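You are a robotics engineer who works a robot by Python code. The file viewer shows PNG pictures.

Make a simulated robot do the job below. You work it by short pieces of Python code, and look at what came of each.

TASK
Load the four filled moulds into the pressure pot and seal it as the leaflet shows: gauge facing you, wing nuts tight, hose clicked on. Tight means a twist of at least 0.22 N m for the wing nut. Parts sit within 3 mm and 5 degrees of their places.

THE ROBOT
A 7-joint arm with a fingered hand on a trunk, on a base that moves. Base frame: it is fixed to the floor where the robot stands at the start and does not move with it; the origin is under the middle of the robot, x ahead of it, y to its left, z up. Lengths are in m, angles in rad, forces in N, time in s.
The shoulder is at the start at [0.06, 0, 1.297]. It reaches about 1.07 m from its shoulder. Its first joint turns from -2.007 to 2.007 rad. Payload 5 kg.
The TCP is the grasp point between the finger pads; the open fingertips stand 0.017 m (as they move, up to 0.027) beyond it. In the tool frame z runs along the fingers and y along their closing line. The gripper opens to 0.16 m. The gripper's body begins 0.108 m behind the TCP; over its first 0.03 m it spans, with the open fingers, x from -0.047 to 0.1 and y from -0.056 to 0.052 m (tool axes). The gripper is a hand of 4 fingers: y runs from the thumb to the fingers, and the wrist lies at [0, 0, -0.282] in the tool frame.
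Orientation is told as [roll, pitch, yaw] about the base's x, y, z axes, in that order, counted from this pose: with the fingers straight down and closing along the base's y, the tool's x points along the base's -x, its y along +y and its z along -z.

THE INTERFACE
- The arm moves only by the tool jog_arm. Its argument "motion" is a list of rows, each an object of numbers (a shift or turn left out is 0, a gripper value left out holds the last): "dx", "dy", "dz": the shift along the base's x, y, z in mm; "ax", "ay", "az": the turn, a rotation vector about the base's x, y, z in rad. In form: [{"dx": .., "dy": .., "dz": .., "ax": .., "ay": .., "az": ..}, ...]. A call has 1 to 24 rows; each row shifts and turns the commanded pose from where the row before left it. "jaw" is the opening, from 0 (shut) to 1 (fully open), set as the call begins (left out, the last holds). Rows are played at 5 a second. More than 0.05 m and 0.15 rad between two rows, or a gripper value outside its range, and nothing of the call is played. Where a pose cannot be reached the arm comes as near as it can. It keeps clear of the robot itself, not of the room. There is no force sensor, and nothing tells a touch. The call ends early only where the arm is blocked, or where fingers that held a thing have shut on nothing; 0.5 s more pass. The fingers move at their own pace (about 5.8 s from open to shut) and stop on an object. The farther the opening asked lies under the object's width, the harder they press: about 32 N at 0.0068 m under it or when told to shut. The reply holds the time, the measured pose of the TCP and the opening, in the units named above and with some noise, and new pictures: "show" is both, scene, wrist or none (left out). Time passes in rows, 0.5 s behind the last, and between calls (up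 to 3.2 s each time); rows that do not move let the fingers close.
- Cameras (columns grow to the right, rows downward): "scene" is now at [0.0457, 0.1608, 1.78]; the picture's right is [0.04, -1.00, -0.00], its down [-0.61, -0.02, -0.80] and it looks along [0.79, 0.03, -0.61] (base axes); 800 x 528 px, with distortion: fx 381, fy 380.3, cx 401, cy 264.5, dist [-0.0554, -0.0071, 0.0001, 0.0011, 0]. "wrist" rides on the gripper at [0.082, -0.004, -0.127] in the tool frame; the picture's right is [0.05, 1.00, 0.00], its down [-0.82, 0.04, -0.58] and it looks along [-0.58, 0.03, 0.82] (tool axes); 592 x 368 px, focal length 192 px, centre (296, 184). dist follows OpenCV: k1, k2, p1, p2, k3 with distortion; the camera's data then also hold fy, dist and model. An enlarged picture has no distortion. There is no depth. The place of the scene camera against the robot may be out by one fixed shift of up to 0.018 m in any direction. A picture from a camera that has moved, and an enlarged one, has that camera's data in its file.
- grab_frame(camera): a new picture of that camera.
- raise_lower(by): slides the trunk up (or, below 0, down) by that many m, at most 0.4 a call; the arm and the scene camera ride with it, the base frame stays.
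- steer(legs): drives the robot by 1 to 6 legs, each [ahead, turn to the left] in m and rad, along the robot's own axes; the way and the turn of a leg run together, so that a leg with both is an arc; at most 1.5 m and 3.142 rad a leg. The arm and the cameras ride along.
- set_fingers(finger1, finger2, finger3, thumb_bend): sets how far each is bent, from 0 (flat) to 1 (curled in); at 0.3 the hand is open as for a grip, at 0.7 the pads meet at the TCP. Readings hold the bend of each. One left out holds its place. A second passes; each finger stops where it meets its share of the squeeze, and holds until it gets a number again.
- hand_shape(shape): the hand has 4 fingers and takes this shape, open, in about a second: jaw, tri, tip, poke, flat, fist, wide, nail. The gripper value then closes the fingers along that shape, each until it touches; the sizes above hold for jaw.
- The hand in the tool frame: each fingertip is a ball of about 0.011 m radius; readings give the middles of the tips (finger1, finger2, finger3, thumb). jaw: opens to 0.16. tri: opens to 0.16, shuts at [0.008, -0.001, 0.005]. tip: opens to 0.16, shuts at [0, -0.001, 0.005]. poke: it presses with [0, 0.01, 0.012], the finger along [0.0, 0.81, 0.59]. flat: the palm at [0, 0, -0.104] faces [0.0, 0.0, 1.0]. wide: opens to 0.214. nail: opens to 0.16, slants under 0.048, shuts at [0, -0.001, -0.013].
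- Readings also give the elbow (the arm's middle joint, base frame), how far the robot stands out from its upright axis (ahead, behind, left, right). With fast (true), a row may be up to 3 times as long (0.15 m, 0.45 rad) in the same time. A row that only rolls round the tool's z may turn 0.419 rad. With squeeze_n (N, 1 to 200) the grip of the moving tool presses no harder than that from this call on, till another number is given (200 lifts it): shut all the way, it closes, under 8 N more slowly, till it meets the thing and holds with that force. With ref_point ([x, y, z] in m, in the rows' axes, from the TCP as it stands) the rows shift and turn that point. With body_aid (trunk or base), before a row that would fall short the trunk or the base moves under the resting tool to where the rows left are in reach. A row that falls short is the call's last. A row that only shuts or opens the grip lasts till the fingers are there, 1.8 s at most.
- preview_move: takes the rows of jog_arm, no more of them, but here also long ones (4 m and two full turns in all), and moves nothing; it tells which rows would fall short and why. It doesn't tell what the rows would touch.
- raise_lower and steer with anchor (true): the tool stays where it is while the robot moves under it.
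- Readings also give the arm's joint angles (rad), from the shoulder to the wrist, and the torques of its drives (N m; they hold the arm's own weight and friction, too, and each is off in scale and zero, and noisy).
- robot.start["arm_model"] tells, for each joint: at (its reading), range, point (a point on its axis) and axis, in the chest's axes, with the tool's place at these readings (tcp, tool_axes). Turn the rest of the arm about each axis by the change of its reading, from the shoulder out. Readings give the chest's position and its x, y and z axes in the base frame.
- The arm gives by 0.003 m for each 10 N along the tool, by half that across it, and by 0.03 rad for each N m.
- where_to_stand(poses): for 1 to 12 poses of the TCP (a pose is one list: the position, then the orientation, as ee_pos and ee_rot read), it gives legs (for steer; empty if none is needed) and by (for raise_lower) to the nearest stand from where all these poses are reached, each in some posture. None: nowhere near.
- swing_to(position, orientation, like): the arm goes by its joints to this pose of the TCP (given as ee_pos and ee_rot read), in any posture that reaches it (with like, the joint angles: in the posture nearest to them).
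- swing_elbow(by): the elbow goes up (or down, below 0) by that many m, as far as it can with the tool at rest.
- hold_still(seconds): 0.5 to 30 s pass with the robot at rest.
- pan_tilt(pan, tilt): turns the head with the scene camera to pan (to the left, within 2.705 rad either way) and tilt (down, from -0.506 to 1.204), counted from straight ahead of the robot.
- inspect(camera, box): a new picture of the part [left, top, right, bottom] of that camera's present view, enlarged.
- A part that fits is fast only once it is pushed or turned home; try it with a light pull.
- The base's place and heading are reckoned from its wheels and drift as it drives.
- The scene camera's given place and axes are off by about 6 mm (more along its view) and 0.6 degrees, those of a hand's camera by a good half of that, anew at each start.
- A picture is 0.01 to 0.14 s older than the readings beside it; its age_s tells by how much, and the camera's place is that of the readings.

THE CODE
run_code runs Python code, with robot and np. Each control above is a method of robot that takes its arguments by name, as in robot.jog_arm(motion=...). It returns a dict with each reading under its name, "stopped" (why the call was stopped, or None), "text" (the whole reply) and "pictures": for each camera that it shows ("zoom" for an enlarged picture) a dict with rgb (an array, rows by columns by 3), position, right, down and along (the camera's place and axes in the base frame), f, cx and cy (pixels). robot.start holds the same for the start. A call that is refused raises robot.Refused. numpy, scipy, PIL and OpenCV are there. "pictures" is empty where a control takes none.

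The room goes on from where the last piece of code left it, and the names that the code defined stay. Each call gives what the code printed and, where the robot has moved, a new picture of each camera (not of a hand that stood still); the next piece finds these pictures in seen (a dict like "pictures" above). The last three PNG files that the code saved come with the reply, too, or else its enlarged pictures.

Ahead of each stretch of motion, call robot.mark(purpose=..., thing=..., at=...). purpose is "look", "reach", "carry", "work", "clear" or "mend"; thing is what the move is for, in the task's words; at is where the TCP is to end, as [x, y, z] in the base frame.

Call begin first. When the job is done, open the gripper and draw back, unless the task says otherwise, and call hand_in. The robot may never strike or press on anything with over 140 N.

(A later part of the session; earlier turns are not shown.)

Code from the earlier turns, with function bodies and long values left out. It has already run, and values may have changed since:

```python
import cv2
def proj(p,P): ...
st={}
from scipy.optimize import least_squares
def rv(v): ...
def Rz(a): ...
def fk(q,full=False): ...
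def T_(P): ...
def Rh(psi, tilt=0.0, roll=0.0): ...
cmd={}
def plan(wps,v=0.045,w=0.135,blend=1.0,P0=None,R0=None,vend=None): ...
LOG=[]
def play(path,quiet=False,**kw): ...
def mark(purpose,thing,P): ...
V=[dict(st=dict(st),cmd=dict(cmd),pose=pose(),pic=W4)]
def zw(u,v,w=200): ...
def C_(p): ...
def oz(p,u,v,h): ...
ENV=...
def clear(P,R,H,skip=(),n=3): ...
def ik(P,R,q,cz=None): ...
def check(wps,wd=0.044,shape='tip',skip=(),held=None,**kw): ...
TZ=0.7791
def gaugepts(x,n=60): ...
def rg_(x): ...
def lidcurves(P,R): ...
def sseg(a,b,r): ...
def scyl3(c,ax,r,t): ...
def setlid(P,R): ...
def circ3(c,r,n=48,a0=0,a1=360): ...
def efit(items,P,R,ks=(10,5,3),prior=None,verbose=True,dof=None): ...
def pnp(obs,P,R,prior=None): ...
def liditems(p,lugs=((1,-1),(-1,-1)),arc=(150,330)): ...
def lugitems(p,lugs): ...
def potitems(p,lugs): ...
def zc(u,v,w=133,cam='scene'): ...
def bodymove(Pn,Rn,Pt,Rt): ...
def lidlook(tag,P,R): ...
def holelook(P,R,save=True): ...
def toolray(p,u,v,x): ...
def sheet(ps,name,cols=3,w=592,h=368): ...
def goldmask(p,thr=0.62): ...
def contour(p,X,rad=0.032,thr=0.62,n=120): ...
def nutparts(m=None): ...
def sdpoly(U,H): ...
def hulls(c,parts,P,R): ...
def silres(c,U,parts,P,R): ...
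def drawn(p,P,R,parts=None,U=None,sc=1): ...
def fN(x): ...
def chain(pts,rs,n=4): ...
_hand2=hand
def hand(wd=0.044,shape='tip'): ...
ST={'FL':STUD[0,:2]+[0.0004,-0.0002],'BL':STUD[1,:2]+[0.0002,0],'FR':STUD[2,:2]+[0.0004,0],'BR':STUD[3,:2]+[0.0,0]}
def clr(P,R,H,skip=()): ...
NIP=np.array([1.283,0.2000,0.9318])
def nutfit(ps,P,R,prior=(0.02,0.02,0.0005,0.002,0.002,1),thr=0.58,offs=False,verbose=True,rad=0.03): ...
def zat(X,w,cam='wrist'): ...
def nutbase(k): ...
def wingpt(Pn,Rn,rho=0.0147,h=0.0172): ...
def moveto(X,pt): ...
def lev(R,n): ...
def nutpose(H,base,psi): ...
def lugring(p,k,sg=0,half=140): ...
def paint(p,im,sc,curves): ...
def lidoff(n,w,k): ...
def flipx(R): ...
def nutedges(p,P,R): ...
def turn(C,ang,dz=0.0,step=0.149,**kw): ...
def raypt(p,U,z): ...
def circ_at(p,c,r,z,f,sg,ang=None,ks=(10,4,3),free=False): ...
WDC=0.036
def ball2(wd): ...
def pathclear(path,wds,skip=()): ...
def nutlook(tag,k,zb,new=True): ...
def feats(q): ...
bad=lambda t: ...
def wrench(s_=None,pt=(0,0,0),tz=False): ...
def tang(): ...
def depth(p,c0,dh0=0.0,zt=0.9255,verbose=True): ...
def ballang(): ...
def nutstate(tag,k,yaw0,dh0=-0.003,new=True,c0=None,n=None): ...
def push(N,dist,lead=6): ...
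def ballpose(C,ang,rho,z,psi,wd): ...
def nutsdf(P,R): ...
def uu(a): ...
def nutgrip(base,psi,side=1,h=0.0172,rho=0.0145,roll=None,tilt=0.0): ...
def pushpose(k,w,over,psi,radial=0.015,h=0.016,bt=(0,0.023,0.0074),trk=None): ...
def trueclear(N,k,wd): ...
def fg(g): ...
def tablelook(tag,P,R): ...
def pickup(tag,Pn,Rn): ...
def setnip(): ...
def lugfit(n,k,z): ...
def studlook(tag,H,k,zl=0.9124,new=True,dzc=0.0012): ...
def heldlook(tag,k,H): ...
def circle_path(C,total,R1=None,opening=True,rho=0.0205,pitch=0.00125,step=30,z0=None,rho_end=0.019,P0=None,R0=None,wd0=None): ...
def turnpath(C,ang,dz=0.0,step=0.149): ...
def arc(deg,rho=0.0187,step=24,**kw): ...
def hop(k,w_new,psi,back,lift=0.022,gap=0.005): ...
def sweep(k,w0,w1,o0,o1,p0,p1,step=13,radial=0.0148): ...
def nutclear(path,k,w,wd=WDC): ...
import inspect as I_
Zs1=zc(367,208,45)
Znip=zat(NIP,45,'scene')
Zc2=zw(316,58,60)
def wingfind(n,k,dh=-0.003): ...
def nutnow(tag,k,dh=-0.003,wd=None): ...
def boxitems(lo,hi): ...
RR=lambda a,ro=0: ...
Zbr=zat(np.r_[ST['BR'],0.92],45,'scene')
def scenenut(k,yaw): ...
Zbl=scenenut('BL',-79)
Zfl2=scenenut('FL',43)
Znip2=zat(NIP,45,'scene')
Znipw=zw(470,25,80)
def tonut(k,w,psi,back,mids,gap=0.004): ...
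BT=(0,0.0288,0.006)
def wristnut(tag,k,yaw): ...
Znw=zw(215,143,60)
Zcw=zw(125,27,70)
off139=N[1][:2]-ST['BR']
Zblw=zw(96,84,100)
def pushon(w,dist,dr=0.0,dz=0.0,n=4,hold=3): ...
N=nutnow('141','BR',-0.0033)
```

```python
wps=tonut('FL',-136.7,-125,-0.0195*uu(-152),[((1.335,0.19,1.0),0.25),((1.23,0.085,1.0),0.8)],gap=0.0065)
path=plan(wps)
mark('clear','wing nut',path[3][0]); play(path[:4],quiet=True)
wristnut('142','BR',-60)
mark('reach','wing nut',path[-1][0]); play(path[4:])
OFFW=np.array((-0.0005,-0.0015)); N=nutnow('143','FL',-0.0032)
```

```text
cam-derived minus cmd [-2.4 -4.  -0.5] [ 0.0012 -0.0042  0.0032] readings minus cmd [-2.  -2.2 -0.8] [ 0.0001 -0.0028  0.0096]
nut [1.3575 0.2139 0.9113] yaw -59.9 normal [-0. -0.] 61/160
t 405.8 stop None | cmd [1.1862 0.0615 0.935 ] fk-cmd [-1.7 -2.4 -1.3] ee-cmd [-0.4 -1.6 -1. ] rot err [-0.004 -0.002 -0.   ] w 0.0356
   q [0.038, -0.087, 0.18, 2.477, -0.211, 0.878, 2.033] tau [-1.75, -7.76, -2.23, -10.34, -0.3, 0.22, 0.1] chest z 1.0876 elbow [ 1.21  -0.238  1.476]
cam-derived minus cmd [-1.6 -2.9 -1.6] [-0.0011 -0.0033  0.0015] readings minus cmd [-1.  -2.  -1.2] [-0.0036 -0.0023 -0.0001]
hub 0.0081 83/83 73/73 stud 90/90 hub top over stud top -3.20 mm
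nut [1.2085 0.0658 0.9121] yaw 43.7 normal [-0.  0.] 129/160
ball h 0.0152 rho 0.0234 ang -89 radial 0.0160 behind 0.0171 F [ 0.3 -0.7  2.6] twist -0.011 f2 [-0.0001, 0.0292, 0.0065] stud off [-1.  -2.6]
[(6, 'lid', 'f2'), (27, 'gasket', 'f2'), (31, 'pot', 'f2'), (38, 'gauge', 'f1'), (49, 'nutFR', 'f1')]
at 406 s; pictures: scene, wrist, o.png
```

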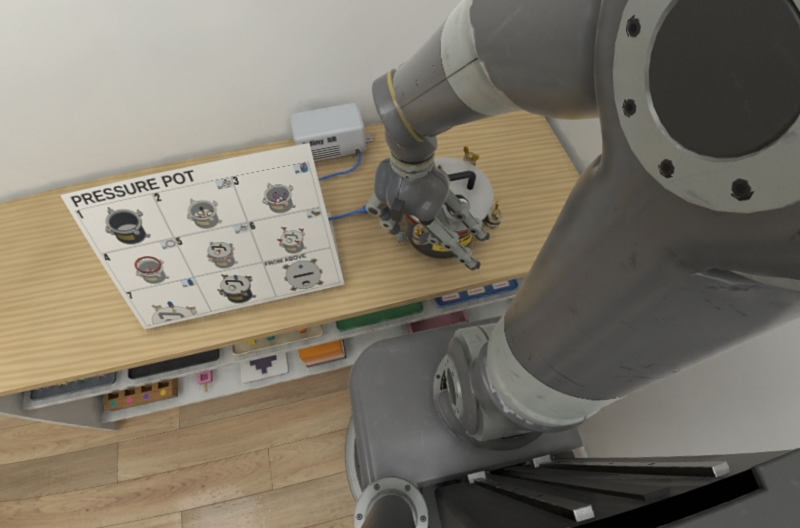

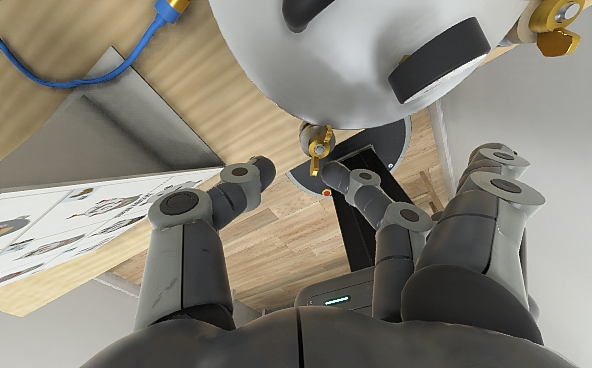

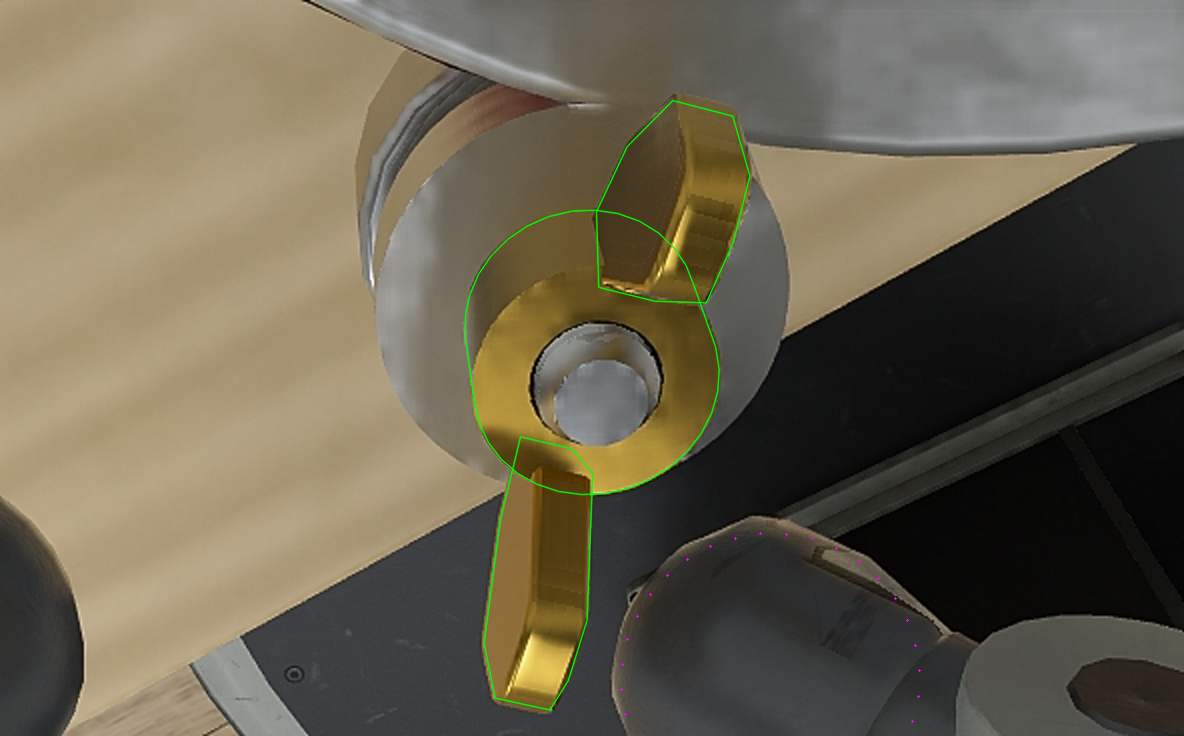

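```python
pushon(-137,0.0252,dr=0.0,dz=0.0005,n=5,hold=4)
N=nutnow('144','FL',-0.0033)
```

```text
t 408.0 stop None | cmd [1.169  0.0799 0.9355] fk-cmd [ 2.  -6.9 -0.5] ee-cmd [ 2.9 -8.2 -0.5] rot err [-0.012 -0.009 -0.008] w 0.0413
   q [0.019, -0.044, 0.206, 2.428, -0.234, 0.897, 2.096] tau [-5.25, -9.26, 1.13, -19.18, 2.14, -3.54, -0.1] chest z 1.0876 elbow [ 1.209 -0.22   1.475]
cam-derived minus cmd [  4.4 -10.1  -0.2] [-0.0126 -0.0087 -0.0063] readings minus cmd [ 2.5 -7.5 -0.5] [-0.012  -0.0089 -0.0077]
hub 0.0081 63/63 78/78 stud 85/85 hub top over stud top -3.11 mm
nut [1.2084 0.0663 0.912 ] yaw 43.0 normal [ 0. -0.] 124/160
ball h 0.0151 rho 0.0175 ang -106 radial 0.0150 behind 0.0090 F [-14.   15.3  -2.7] twist 0.310 f2 [0.0003, 0.0383, 0.0085] stud off [-1.2 -2.1]
[(5, 'lid', 'f2'), (28, 'gasket', 'f2'), (30, 'gauge', 'f1'), (32, 'pot', 'f2'), (56, 'nutFR', 'f1')]
at 408 s; pictures: scene, wrist, o.png
```

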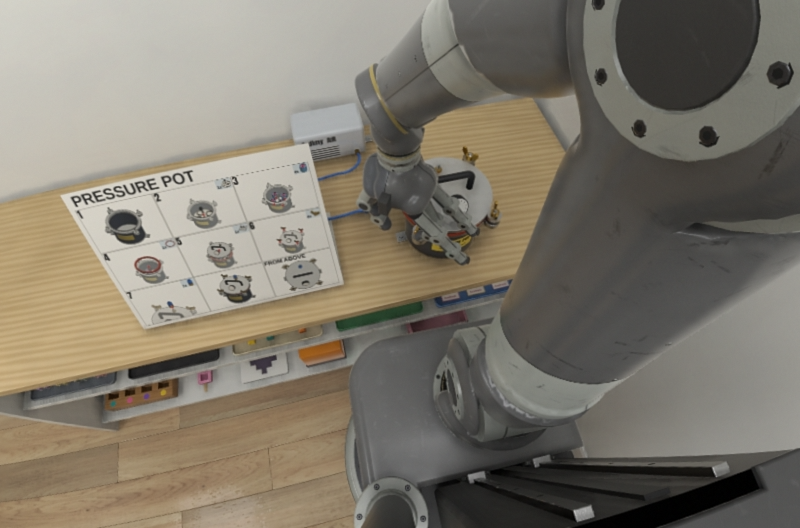

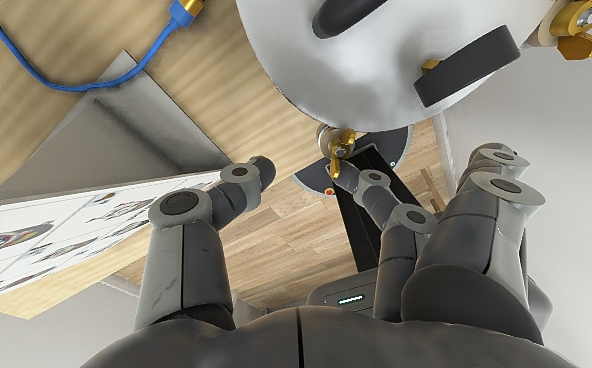

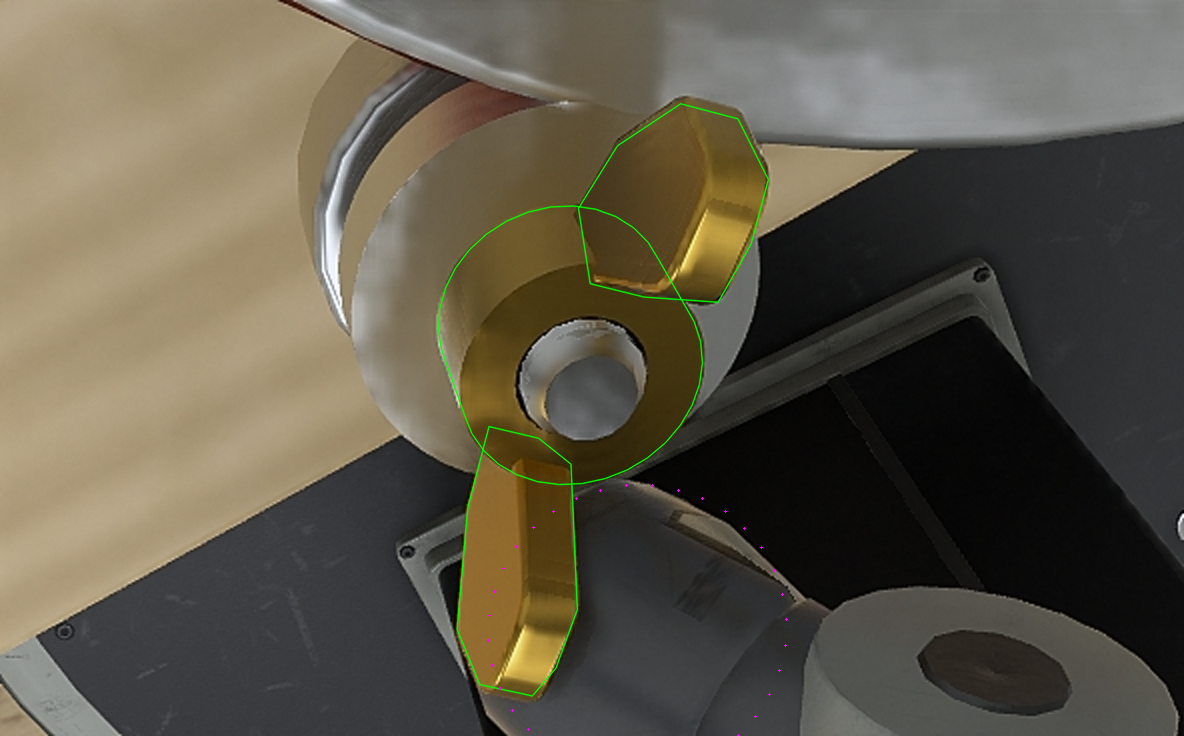

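```python
CM=np.array([0.011,0.016,0.0335,0.0365,0.0055,0.045,0.0048])  # r,l1,l2,l3,rn,l4,rn2
def coupparts(m=None):
    m=CM if m is None else m; a=np.linspace(0,2*np.pi,40,endpoint=False); c=np.c_[np.cos(a),np.sin(a),0*a]; z=np.array([0,0,1.])
    return [np.vstack([c*m[0],c*m[0]+z*m[2],c*m[4]+z*m[3]]),np.vstack([c*m[4]+z*m[3],c*m[6]+z*m[5]])]
def ringres(c,U,P,R,r,z,vis=True):
    a=np.linspace(0,2*np.pi,360,endpoint=False); N_=np.c_[np.cos(a),np.sin(a),0*a]@R.T; X=P+R[:,2]*z+r*N_
    if vis: X=X[((c['position']-X)*N_).sum(1)>-0.002]
    u=proj(c,X); return np.linalg.norm(U[:,None]-u[None],axis=2).min(1)*((P-c['position'])@c['along'])/c['f']*1000
def Rax(z):
    z=np.array(z,float)/np.linalg.norm(z); x=np.cross([0,1.,0.01],z); x/=np.linalg.norm(x); return np.c_[x,np.cross(z,x),z]
k2=np.array([592/800,368/528]); k3=np.array([592/800,368/497])
OB=[(Zs1,np.array([(518,186),(547,293),(538,236),(480,196.5),(400,220),(508,305),(430,327),(357,233),(390,338),(352,264),(313,277),(366,316),(327,324)],float),np.array([(440,208),(459,260),(468,316)],float),None),
    (Zc2,np.array([(257,437),(446,490),(350,459),(276,345),(467,398),(313,160),(508,213),(331,66),(529,118),(390,46),(489,69)],float)*k2,np.array([(296,254),(390,275),(487,308)],float)*k2,None),
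    (Zcw,(np.array([(997,60),(1090,87),(1260,139),(1350,165),(1405,215),(1440,340),(1425,400),(1392,417),(1300,389),(1120,336),(1040,313),(905,97),(965,226)],float)-[800,0])*k3,(np.array([(1170,113),(1123,185),(1148,295),(1205,361)],float)-[800,0])*k3,(np.array([(1362,240),(1341,275),(1384,348),(1401,312),(1388,263),(1356,326)],float)-[800,0])*k3)]
def f_(x):
    m=x[:7]; P=np.r_[x[7:9],TZ+m[0]]; R=Rax(-uu(x[9])); o=[]
    for i,(p,U,Ub,Uh) in enumerate(OB):
        c=C_(p); off=x[11+3*i:14+3*i]; o+=[silres(c,U,coupparts(m),P+off,R),ringres(c,Ub,P+off,R,m[0],m[1]),off/(0.0005 if i==0 else 0.002)*0.2]
        if Uh is not None: o.append(ringres(c,Uh,P+off,R,x[10],0,False))
    return np.concatenate(o)
s_=least_squares(f_,np.r_[CM,1.16,0.23,0,0.0045,np.zeros(9)],x_scale=np.r_[[1e-3]*9,3,[1e-3]*10]); x=s_.x; print(x.round(4),abs(s_.fun).max().round(2))
CM=x[:7].copy(); CP=np.r_[x[7:9],TZ+CM[0]]; CYAW=x[9]; CR=Rax(-uu(CYAW)); RBORE=x[10]
sheet([drawn(p,CP+x[11+3*i:14+3*i],CR,coupparts()) for i,(p,*_) in enumerate(OB)],'a.png',2,800,500)
# nipple
for p in (Znip,Znip2): 
    u=proj(C_(p),NIP)[0]; t_,q=circ_at(p,oz(p,*(u+[14,-20]),0.9318-TZ) if p is Znip else NIP[:2]+[0.0015,0.001],0.003,0.9318,'gray',0,ks=(8,4,2)); print(t_.round(4),q,u)
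sheet([Znip,Znip2,Znipw,Znw],'b.png',2,800,528)
```

```text
[ 0.0099  0.0149  0.0296  0.0328  0.0039  0.0396  0.0047  1.1551  0.2322  5.4373  0.0043 -0.     -0.      0.      0.0001  0.001  -0.0015  0.0004 -0.0006 -0.0006] 0.47
[1.2846 0.1998 0.003 ] 90/90 [405.1446 243.4478]
[1.2846 0.2004 0.003 ] 84/84 [404.7979 246.1354]
at 408 s; pictures: a.png, b.png
```

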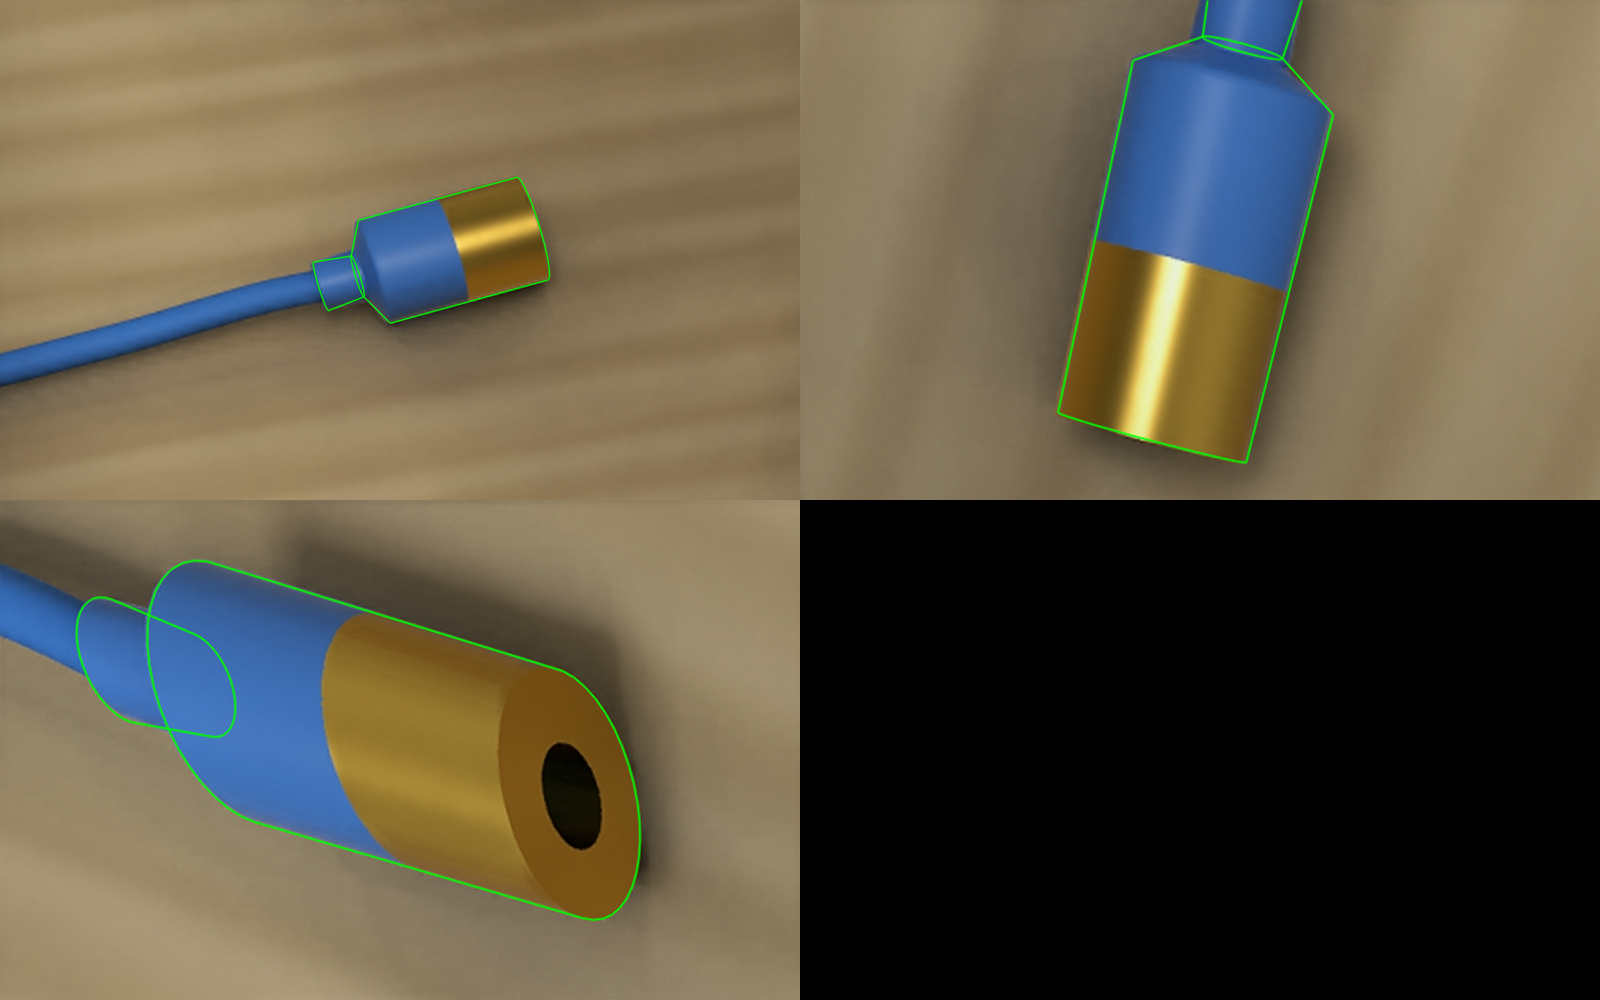

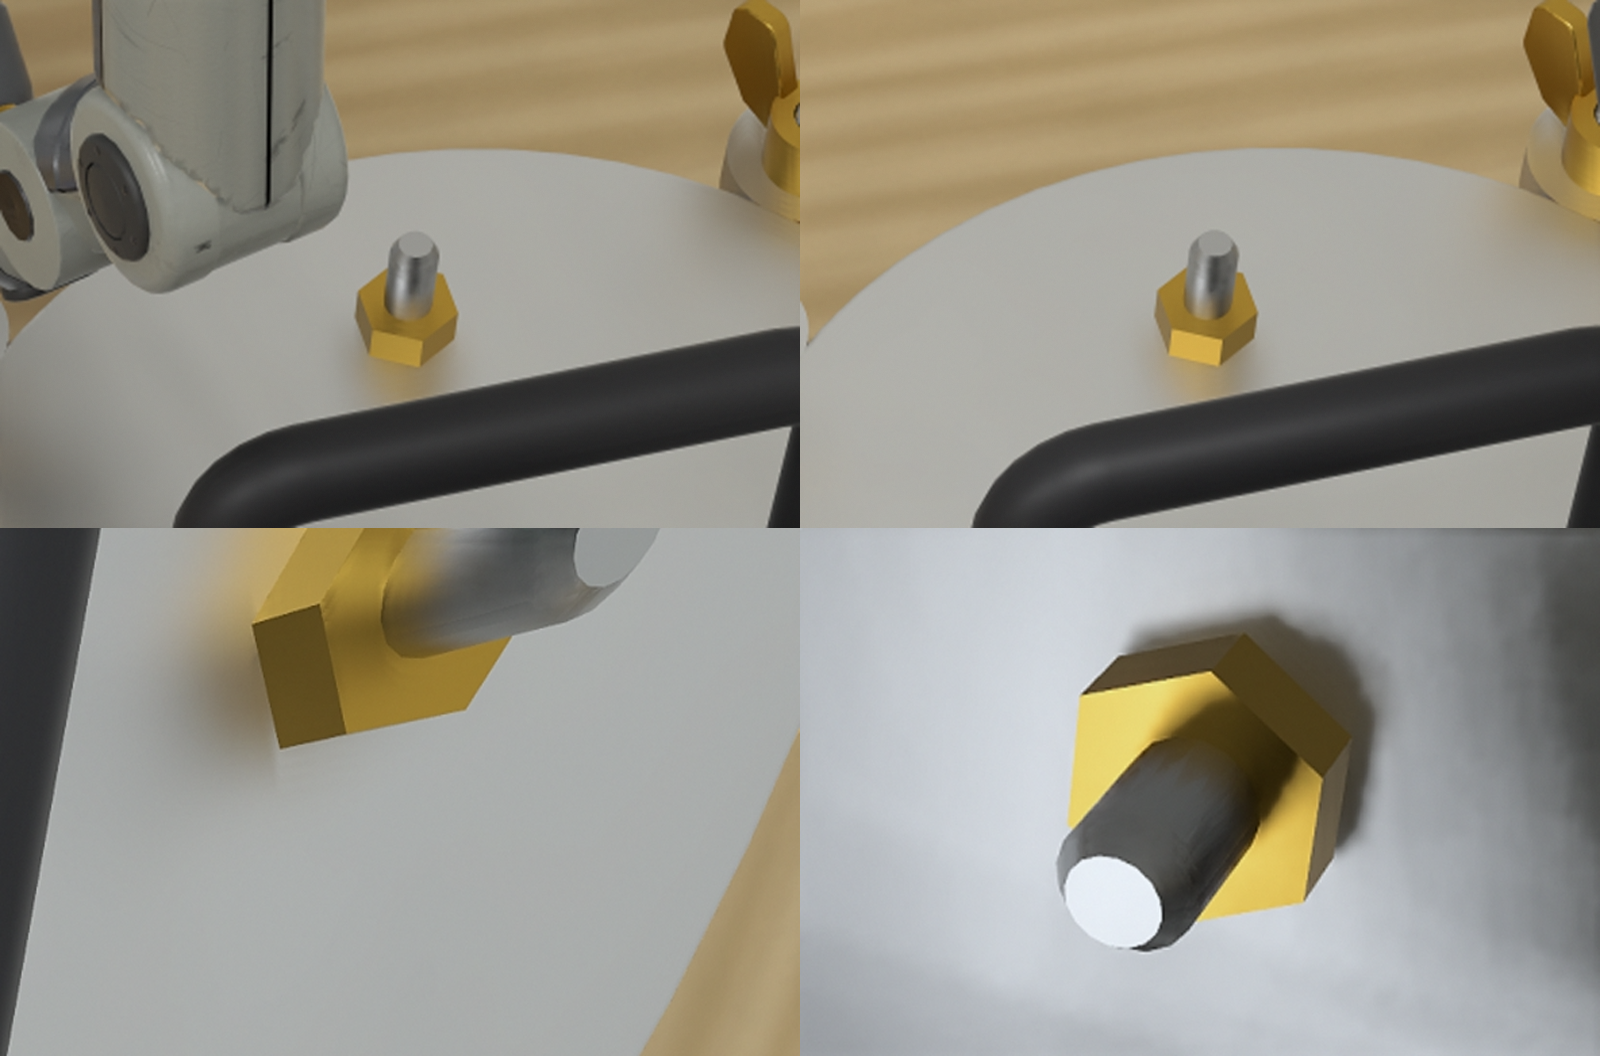

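```python
CM=np.array([0.01,0.015,0.0297,0.0327,0.0048,0.0397,0.0047]); CP[2]=TZ+0.01
NIP=np.array([1.2846,0.2001,0.932])
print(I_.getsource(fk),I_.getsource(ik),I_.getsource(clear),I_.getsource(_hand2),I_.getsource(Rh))
def armpts(q):
    p,R,PT_,AX_=fk(np.array(q),True); M=np.array(st['chest axes']).T
    return np.array([T_(np.array(st['chest position'])+M@x) for x in PT_])
def armclear(q):
    A=armpts(q); X=np.linspace(A[3],A[5],15); return sorted((int(1e3*(f(X).min()-0.055)),k) for k,f in ENV.items())[:2],A[3].round(2)
PINC=np.array([0,-0.001,0.005])
def couppick(al,ro=0,h=0.0148,l=0.021,P=None,yaw=None):
    P=CP if P is None else P; yaw=CYAW if yaw is None else yaw
    R=rv(-uu(yaw)*np.radians(ro))@Rh(np.radians(yaw),np.radians(al),0); pt=P-l*uu(yaw)+[0,0,h-0.01]
    return pt-R@PINC,R
q0=np.array([-0.2,0.4,-0.1,2.1,-0.1,0.7,-0.3])
for al in(20,25,30,35,40):
    P,R=couppick(al); q,e=ik(P,R,q0); print(al,q.round(2),clear(P,R,hand(0.034,'tip'),('coupler',),4),clear(P,R,hand(0.02,'droop'),('coupler',),1),armclear(q))
    Hc_=(R.T@(CP-P),R.T@CR)
    for ph in(25,40):
        R2=Rh(np.radians(ph),np.radians(al-90),0); P2=np.r_[NIP[:2],0.9184]-R2@Hc_[0]; q2=q
        for Pq,Rq in plan([(P2,R2)],P0=P,R0=R): q2,e=ik(Pq,Rq,q2)
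        print('    ',ph,(R2@Hc_[1])[:,2].round(2),q2.round(2),clear(P2,R2,hand(0.02,'droop'),('nipple','rackin'),3),armclear(q2))
```

```text
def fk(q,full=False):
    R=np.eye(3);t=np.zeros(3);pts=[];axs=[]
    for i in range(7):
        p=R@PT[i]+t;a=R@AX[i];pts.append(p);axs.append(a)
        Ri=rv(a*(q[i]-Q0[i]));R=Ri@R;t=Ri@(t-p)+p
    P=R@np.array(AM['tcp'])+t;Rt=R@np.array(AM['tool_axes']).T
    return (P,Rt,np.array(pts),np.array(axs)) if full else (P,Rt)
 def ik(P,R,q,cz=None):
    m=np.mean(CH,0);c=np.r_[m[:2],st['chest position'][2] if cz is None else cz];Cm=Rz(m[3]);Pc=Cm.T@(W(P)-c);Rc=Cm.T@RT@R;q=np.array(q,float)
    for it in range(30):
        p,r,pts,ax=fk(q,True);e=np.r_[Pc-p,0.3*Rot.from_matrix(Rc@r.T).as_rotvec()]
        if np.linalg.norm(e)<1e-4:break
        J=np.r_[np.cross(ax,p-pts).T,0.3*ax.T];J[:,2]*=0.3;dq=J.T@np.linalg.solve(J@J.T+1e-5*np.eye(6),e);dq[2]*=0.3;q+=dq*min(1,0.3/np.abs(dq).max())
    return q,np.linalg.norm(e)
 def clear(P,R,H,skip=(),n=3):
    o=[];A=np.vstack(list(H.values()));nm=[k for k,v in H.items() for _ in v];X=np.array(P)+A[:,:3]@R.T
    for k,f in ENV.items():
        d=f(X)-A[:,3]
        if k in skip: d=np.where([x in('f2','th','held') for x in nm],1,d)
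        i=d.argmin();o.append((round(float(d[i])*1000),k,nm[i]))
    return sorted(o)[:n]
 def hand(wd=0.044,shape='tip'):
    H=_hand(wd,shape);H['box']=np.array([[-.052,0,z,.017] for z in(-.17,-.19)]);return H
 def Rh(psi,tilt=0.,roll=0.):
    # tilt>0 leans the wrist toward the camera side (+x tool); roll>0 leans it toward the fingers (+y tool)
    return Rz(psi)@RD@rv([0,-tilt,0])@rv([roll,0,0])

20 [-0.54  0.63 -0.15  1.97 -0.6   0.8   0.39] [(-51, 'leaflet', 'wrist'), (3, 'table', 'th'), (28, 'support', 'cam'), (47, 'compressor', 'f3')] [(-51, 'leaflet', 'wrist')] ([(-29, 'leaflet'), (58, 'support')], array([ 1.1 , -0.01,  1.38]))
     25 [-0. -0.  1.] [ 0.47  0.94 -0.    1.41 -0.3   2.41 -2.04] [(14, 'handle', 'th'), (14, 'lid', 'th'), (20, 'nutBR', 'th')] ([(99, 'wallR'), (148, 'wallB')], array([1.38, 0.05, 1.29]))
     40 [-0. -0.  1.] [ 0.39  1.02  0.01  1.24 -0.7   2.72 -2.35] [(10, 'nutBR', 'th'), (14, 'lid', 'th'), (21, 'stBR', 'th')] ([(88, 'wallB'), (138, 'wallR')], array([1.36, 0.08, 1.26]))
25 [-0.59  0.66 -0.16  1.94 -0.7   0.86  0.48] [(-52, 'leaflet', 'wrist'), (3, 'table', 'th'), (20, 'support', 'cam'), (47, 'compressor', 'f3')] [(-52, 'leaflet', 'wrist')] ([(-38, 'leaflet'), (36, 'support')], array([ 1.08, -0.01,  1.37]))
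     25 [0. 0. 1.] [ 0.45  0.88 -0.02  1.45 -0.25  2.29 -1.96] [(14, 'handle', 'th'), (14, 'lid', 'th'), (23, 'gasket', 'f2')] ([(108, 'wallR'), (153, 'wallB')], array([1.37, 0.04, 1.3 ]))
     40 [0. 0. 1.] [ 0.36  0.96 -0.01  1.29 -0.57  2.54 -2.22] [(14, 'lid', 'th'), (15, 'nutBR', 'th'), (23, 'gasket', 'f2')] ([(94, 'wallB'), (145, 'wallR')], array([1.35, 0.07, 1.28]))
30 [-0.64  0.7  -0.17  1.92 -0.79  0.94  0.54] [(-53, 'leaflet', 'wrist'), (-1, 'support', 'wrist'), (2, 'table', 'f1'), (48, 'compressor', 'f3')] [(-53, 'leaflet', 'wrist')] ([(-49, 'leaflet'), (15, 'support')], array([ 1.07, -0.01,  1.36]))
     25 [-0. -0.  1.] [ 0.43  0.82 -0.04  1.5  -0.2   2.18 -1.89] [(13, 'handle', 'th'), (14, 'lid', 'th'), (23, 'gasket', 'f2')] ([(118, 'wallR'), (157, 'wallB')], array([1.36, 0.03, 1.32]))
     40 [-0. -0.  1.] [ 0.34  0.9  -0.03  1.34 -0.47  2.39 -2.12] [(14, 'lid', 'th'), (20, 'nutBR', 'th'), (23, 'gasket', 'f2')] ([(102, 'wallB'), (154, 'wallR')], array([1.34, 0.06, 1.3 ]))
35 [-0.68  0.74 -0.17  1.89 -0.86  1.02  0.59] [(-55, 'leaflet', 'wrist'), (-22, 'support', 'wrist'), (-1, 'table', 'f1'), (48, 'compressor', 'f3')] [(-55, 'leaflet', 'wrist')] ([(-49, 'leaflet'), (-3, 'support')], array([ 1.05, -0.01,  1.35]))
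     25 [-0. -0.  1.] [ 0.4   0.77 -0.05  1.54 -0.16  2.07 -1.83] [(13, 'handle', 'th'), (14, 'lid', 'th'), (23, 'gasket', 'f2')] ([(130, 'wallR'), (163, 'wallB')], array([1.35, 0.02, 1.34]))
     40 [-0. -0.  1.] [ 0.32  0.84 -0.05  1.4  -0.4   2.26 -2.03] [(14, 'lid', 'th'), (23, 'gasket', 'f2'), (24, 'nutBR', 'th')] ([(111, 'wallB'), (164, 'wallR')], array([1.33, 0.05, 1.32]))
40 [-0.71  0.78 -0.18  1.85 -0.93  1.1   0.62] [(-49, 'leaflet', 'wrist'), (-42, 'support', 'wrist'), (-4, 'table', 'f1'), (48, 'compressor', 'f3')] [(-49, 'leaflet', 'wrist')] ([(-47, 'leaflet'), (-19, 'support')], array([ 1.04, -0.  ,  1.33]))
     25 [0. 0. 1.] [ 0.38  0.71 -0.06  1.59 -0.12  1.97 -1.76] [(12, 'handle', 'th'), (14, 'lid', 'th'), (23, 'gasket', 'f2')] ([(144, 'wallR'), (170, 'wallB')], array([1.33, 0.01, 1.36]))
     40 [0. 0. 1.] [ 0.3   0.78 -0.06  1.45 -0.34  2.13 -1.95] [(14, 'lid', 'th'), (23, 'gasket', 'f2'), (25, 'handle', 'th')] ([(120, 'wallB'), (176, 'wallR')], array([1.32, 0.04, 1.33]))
at 408 s; pictures: none, as the robot has not moved
```

```python
TRK=np.array((0.0015,-0.0015,0.0012))
wps=tonut('BL',-79.7,-56,-0.021*uu(-227),[((1.18,0.09,0.985),0.3),((1.19,0.165,0.985),0.8)],gap=0.0065)
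check(wps,WDC,'tip',skip=('nutFL','stFL','lid','gasket','pot'))
wps=tonut('BL',-79.7,-56,-0.021*uu(-227),[((1.18,0.085,0.995),0.25),((1.19,0.17,0.99),0.85)],gap=0.0065)
check(wps,WDC,'tip',skip=('nutFL','stFL','lid','gasket','pot'))
```

```text
17 rows; clearance [(4, 'nutBL', 'f2', 15), (9, 'stBL', 'f2', 16), (17, 'handle', 'f2', 10), (18, 'nutBR', 'f3', 16), (23, 'gauge', 'f1', 6), (23, 'lid', 'f3', 16)]
   q end [ 0.11  0.2   0.19  2.13 -0.3   0.95  0.8   0.  ] min [ 0.03 -0.13  0.19  2.11 -0.31  0.88  0.78  0.  ] max [ 0.11  0.2   0.21  2.45 -0.21  1.08  2.08  0.  ]
17 rows: every row is in reach
17 rows; clearance [(4, 'nutBL', 'f2', 15), (9, 'stBL', 'f2', 16), (18, 'nutBR', 'f3', 16), (22, 'handle', 'f2', 10), (23, 'lid', 'f3', 16), (25, 'gauge', 'f1', 0)]
   q end [ 0.11  0.2   0.19  2.13 -0.3   0.95  0.8   0.  ] min [ 0.03 -0.14  0.19  2.11 -0.32  0.88  0.78  0.  ] max [ 0.11  0.2   0.21  2.45 -0.21  1.1   2.08  0.  ]
17 rows: every row is in reach
at 408 s; pictures: scene, wrist
```

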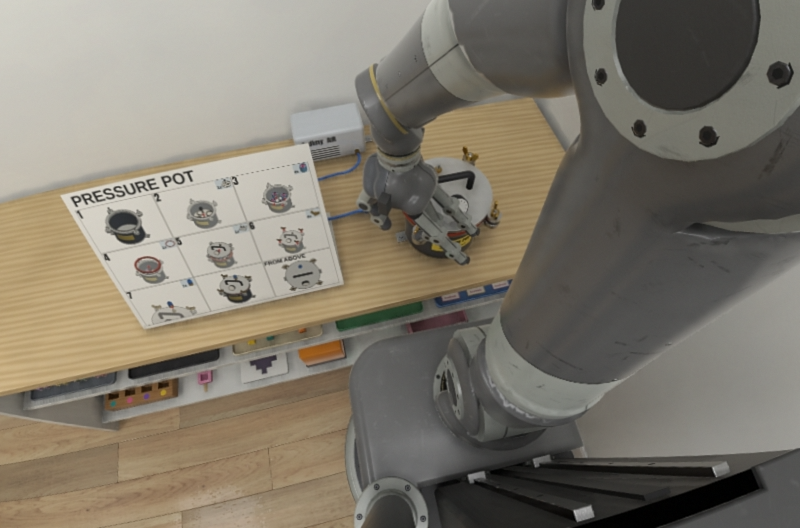

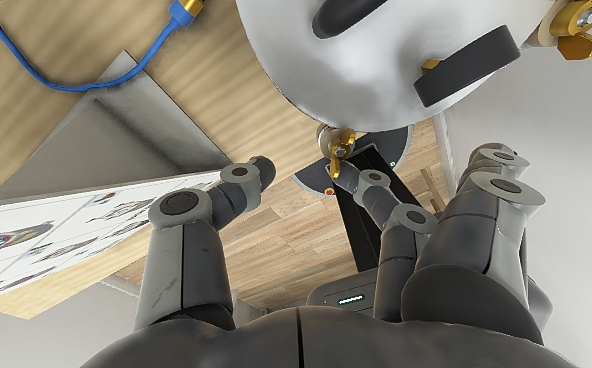

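```python
path=plan(wps,w=0.146)
mark('clear','wing nut',path[3][0]); play(path[:4],quiet=True)
wristnut('145','FL',43)
mark('reach','wing nut',path[-1][0]); play(path[4:])
OFFW=np.array((0.001,-0.002)); N=nutnow('146','BL',-0.0032)
```

```text
cam-derived minus cmd [  0.5 -11.   -1.6] [-0.0108 -0.0041 -0.005 ] readings minus cmd [ 1.4 -8.3 -1.5] [-0.0105 -0.0051 -0.007 ]
nut [1.2089 0.0659 0.9111] yaw 43.4 normal [-0.  0.] 103/160
t 413.4 stop None | cmd [1.2051 0.1869 0.9359] fk-cmd [-1.2 -1.1 -0.6] ee-cmd [-2.4 -1.1 -1.3] rot err [-0.001 -0.001  0.004] w 0.0341
   q [0.037, 0.201, 0.117, 2.129, -0.284, 0.951, 0.778] tau [-1.53, -15.53, -1.82, -10.88, -0.22, -0.15, 0.21] chest z 1.0863 elbow [ 1.219 -0.127  1.459]
cam-derived minus cmd [-0.2 -1.8 -0.8] [-0.0018  0.0004  0.0056] readings minus cmd [-1.8 -1.1 -1. ] [-0.0015 -0.001   0.0038]
hub 0.0081 64/64 79/79 stud 90/90 hub top over stud top -3.09 mm
nut [1.2099 0.2145 0.9121] yaw -75.1 normal [-0.  0.] 40/160
ball h 0.0168 rho 0.0221 ang -39 radial 0.0178 behind 0.0131 F [0.2 0.  2.1] twist -0.003 f2 [-0.0006, 0.0278, 0.0061] stud off [ 0.5 -2.5]
[(5, 'lid', 'f2'), (12, 'gasket', 'f2'), (16, 'pot', 'f2'), (19, 'nutBR', 'f3'), (27, 'nipple', 'f3')]
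at 413 s; pictures: scene, wrist, o.png
```

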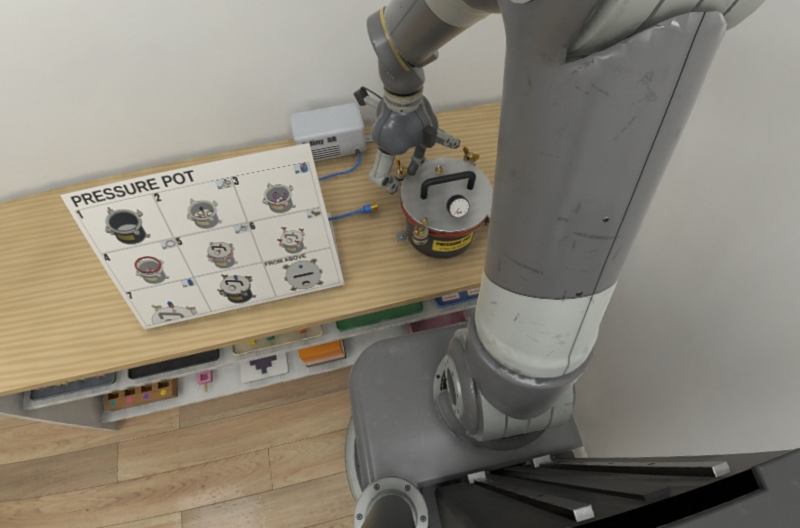

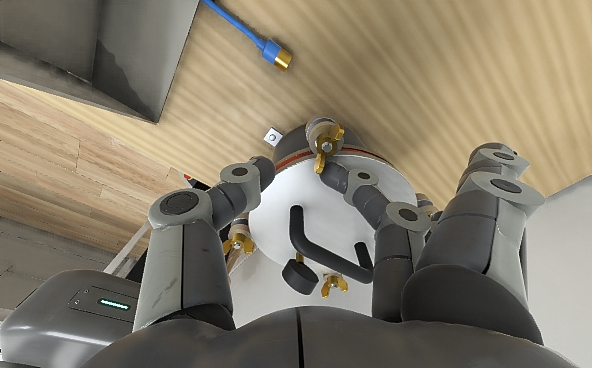

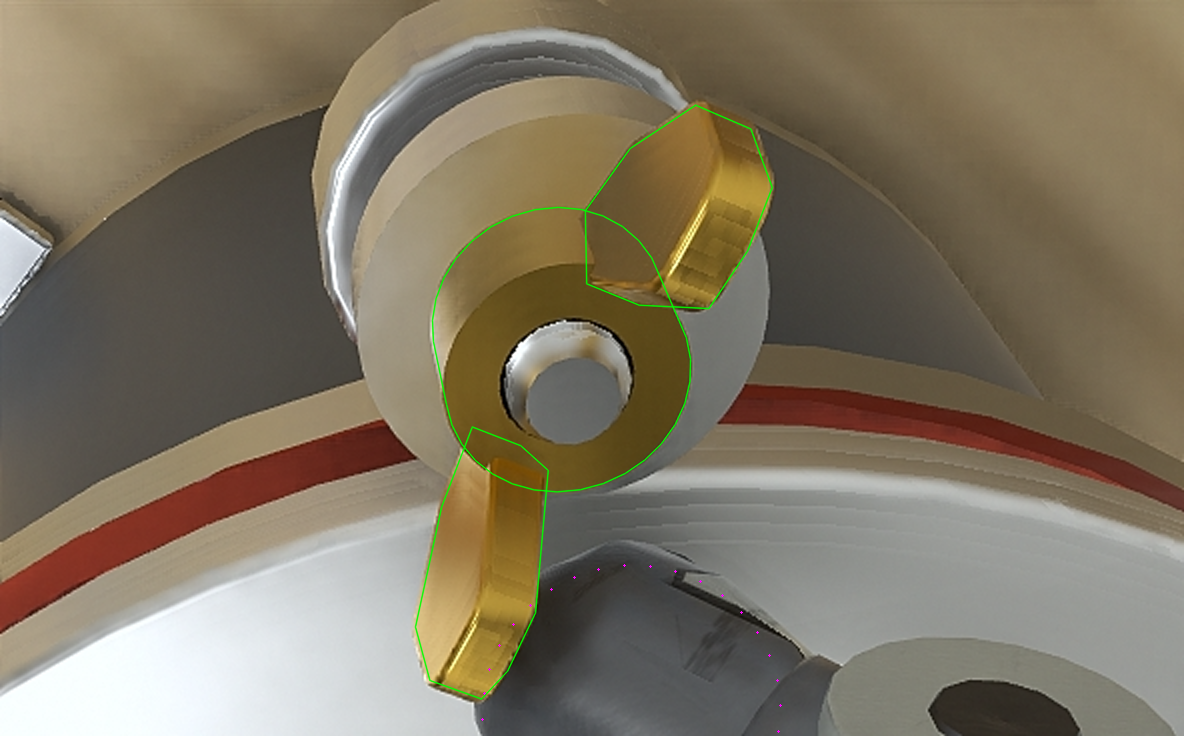

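```python
zs=[scenenut(k,y) for k,y in(('FL',43),('FR',68),('BR',-60),('BL',-77))]
for c_,s_ in LOG[-4:]: print(s_['clock'],c_['P'].round(4),s_['fingertips'][1::2],wrench(s_)[0].round(1))
p=[v for v in V if v['name']=='145'][0]['pic']
sheet(zs+[p['rgb'][80:240,190:448]],'a.png',3,600,396)
```

```text
nut [1.2099 0.0683 0.912 ] yaw 43.4 normal [-0. -0.] 30/160
nut [1.3356 0.058  0.912 ] yaw 105.7 normal [-0. -0.] 8/160
nut [1.3579 0.2173 0.912 ] yaw -55.2 normal [-0. -0.] 123/160
nut [1.2096 0.217  0.912 ] yaw -75.1 normal [-0. -0.] 122/160
405.8 [1.1862 0.0615 0.935 ] [[-0.0001, 0.0292, 0.0065], [-0.0005, -0.0295, 0.0046]] [ 0.4 -0.9  2.7]
408.0 [1.169  0.0799 0.9355] [[0.0003, 0.0383, 0.0085], [-0.0005, -0.0295, 0.0046]] [-14.2  16.1  -2.9]
409.6 [1.1828 0.0652 0.947 ] [[-0.0003, 0.0161, 0.0021], [-0.0005, -0.0295, 0.0046]] [-8.4 16.5  0.2]
413.4 [1.2051 0.1869 0.9359] [[-0.0006, 0.0278, 0.0061], [-0.0005, -0.0295, 0.0046]] [0.3 0.2 2. ]
at 413 s; pictures: a.png
```

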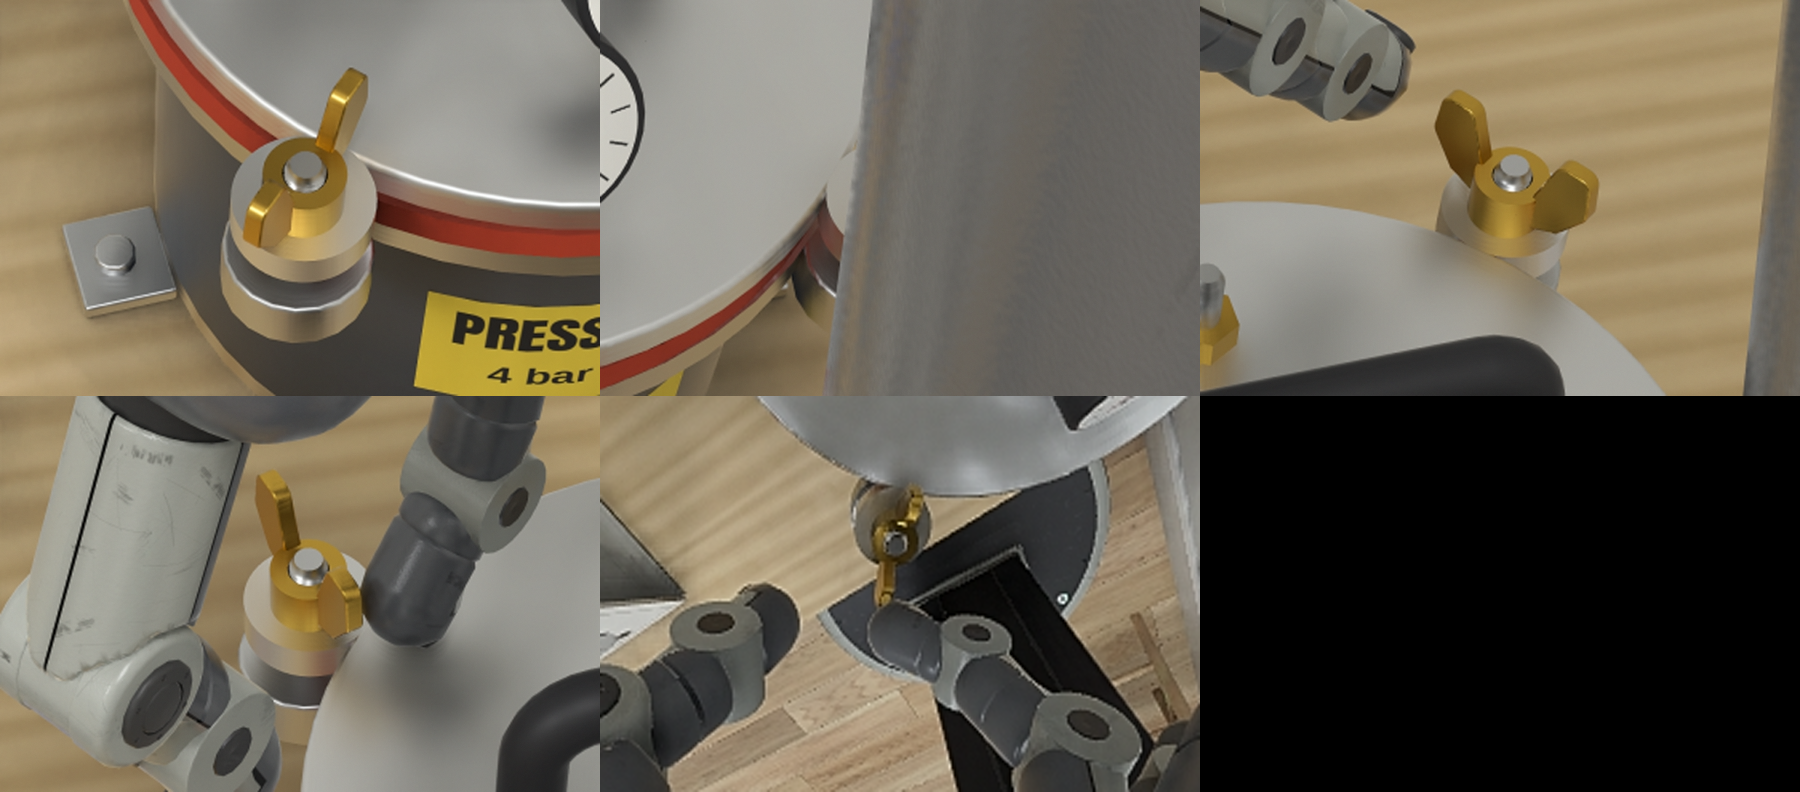

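```python
print(V[-1].keys())
def picnut(name,k,yaw,show=None):
    v=[v for v in V if v['name']==name][-1]; p=v['pic']; c=C_(p); u=proj(c,np.r_[ST[k],0.925])[0]; sc=5
    q=dict(p); M=np.array([[sc,0,296-sc*u[0]],[0,sc,250-sc*u[1]]]); q['rgb']=cv2.warpAffine(p['rgb'],M,(592,500),flags=cv2.INTER_CUBIC); q['f']=p['f']*sc; q['cx']=p['cx']*sc+M[0,2]-0.5*(sc-1); q['cy']=p['cy']*sc+M[1,2]-0.5*(sc-1); q.pop('fy',None)
    print(name,k,end=' '); P,R=nutfit([q],np.r_[ST[k]+[0,-0.002],0.912],Rz(np.radians(yaw)),prior=(0.003,0.003,0.001,0.001,0.001,1),thr=0.5); return drawn(q,P,R)
ims=[picnut(nm,k,y) for nm,k,y in(('135','FL',43),('136','FL',43),('137','FL',43),('138','FL',43),('139','BL',-79),('140','BL',-79),('141','BL',-79),('142','BL',-79),('143','FR',68),('144','FR',68),('145','FR',68),('146','FR',68))]
sheet(ims,'a.png',6,296,250)
Znip3=zat(NIP,45,'scene'); print(circ_at(Znip3,NIP[:2],0.003,0.9318,'gray',0,ks=(8,4,2)))
for z_,k in((Zfl2,'FL'),(zs[0],'FL'),(Zbl,'BL'),(zs[3],'BL'),(Zbr,'BR'),(zs[2],'BR')):
    t_,q=circ_at(z_,ST[k],0.0031,0.9255,'gray',0,ks=(5,3,2)); l_,q2=circ_at(z_,t_[:2]+[0.0007,0.0005],0.0141,0.9122,'gray',0,ks=(6,3,2)); print(k,((l_-t_)[:2]*1e3).round(2),q,q2)
```

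```text
dict_keys(['name', 'st', 'cmd', 'pose', 'pic'])
135 FL nut [1.2083 0.0659 0.9104] yaw 42.9 normal [-0. -0.] 50/160
136 FL nut [1.2079 0.0653 0.9111] yaw 40.8 normal [ 0. -0.] 35/160
137 FL nut [1.2072 0.0652 0.9108] yaw 42.9 normal [-0.  0.] 38/160
138 FL nut [1.2092 0.066  0.9106] yaw 42.8 normal [-0. -0.] 43/160
139 BL nut [1.2079 0.2143 0.9122] yaw -78.3 normal [0. 0.] 52/160
140 BL nut [1.208  0.2144 0.9123] yaw -78.9 normal [0. 0.] 60/160
141 BL nut [1.2081 0.2142 0.9125] yaw -79.0 normal [0. 0.] 57/160
142 BL nut [1.2074 0.214  0.9117] yaw -78.6 normal [0. 0.] 37/160
143 FR nut [1.3588 0.0658 0.9114] yaw 68.1 normal [-0. -0.] 83/160
144 FR nut [1.3582 0.0675 0.9128] yaw 67.1 normal [-0. -0.] 58/160
145 FR nut [1.3586 0.0669 0.911 ] yaw 72.0 normal [-0. -0.] 74/160
146 FR nut [1.3617 0.0634 0.9112] yaw 75.1 normal [-0. -0.] 68/160
(array([1.2845, 0.1993, 0.003 ]), '90/90')
FL [0.6 1.1] 90/90 81/81
FL [0.6 1. ] 86/86 82/82
BL [0.7 1.2] 90/90 77/77
BL [0.7 0.9] 90/90 58/58
BR [1.  1.1] 90/90 53/53
BR [0.8 0.8] 90/90 51/51
at 413 s; pictures: a.png
```

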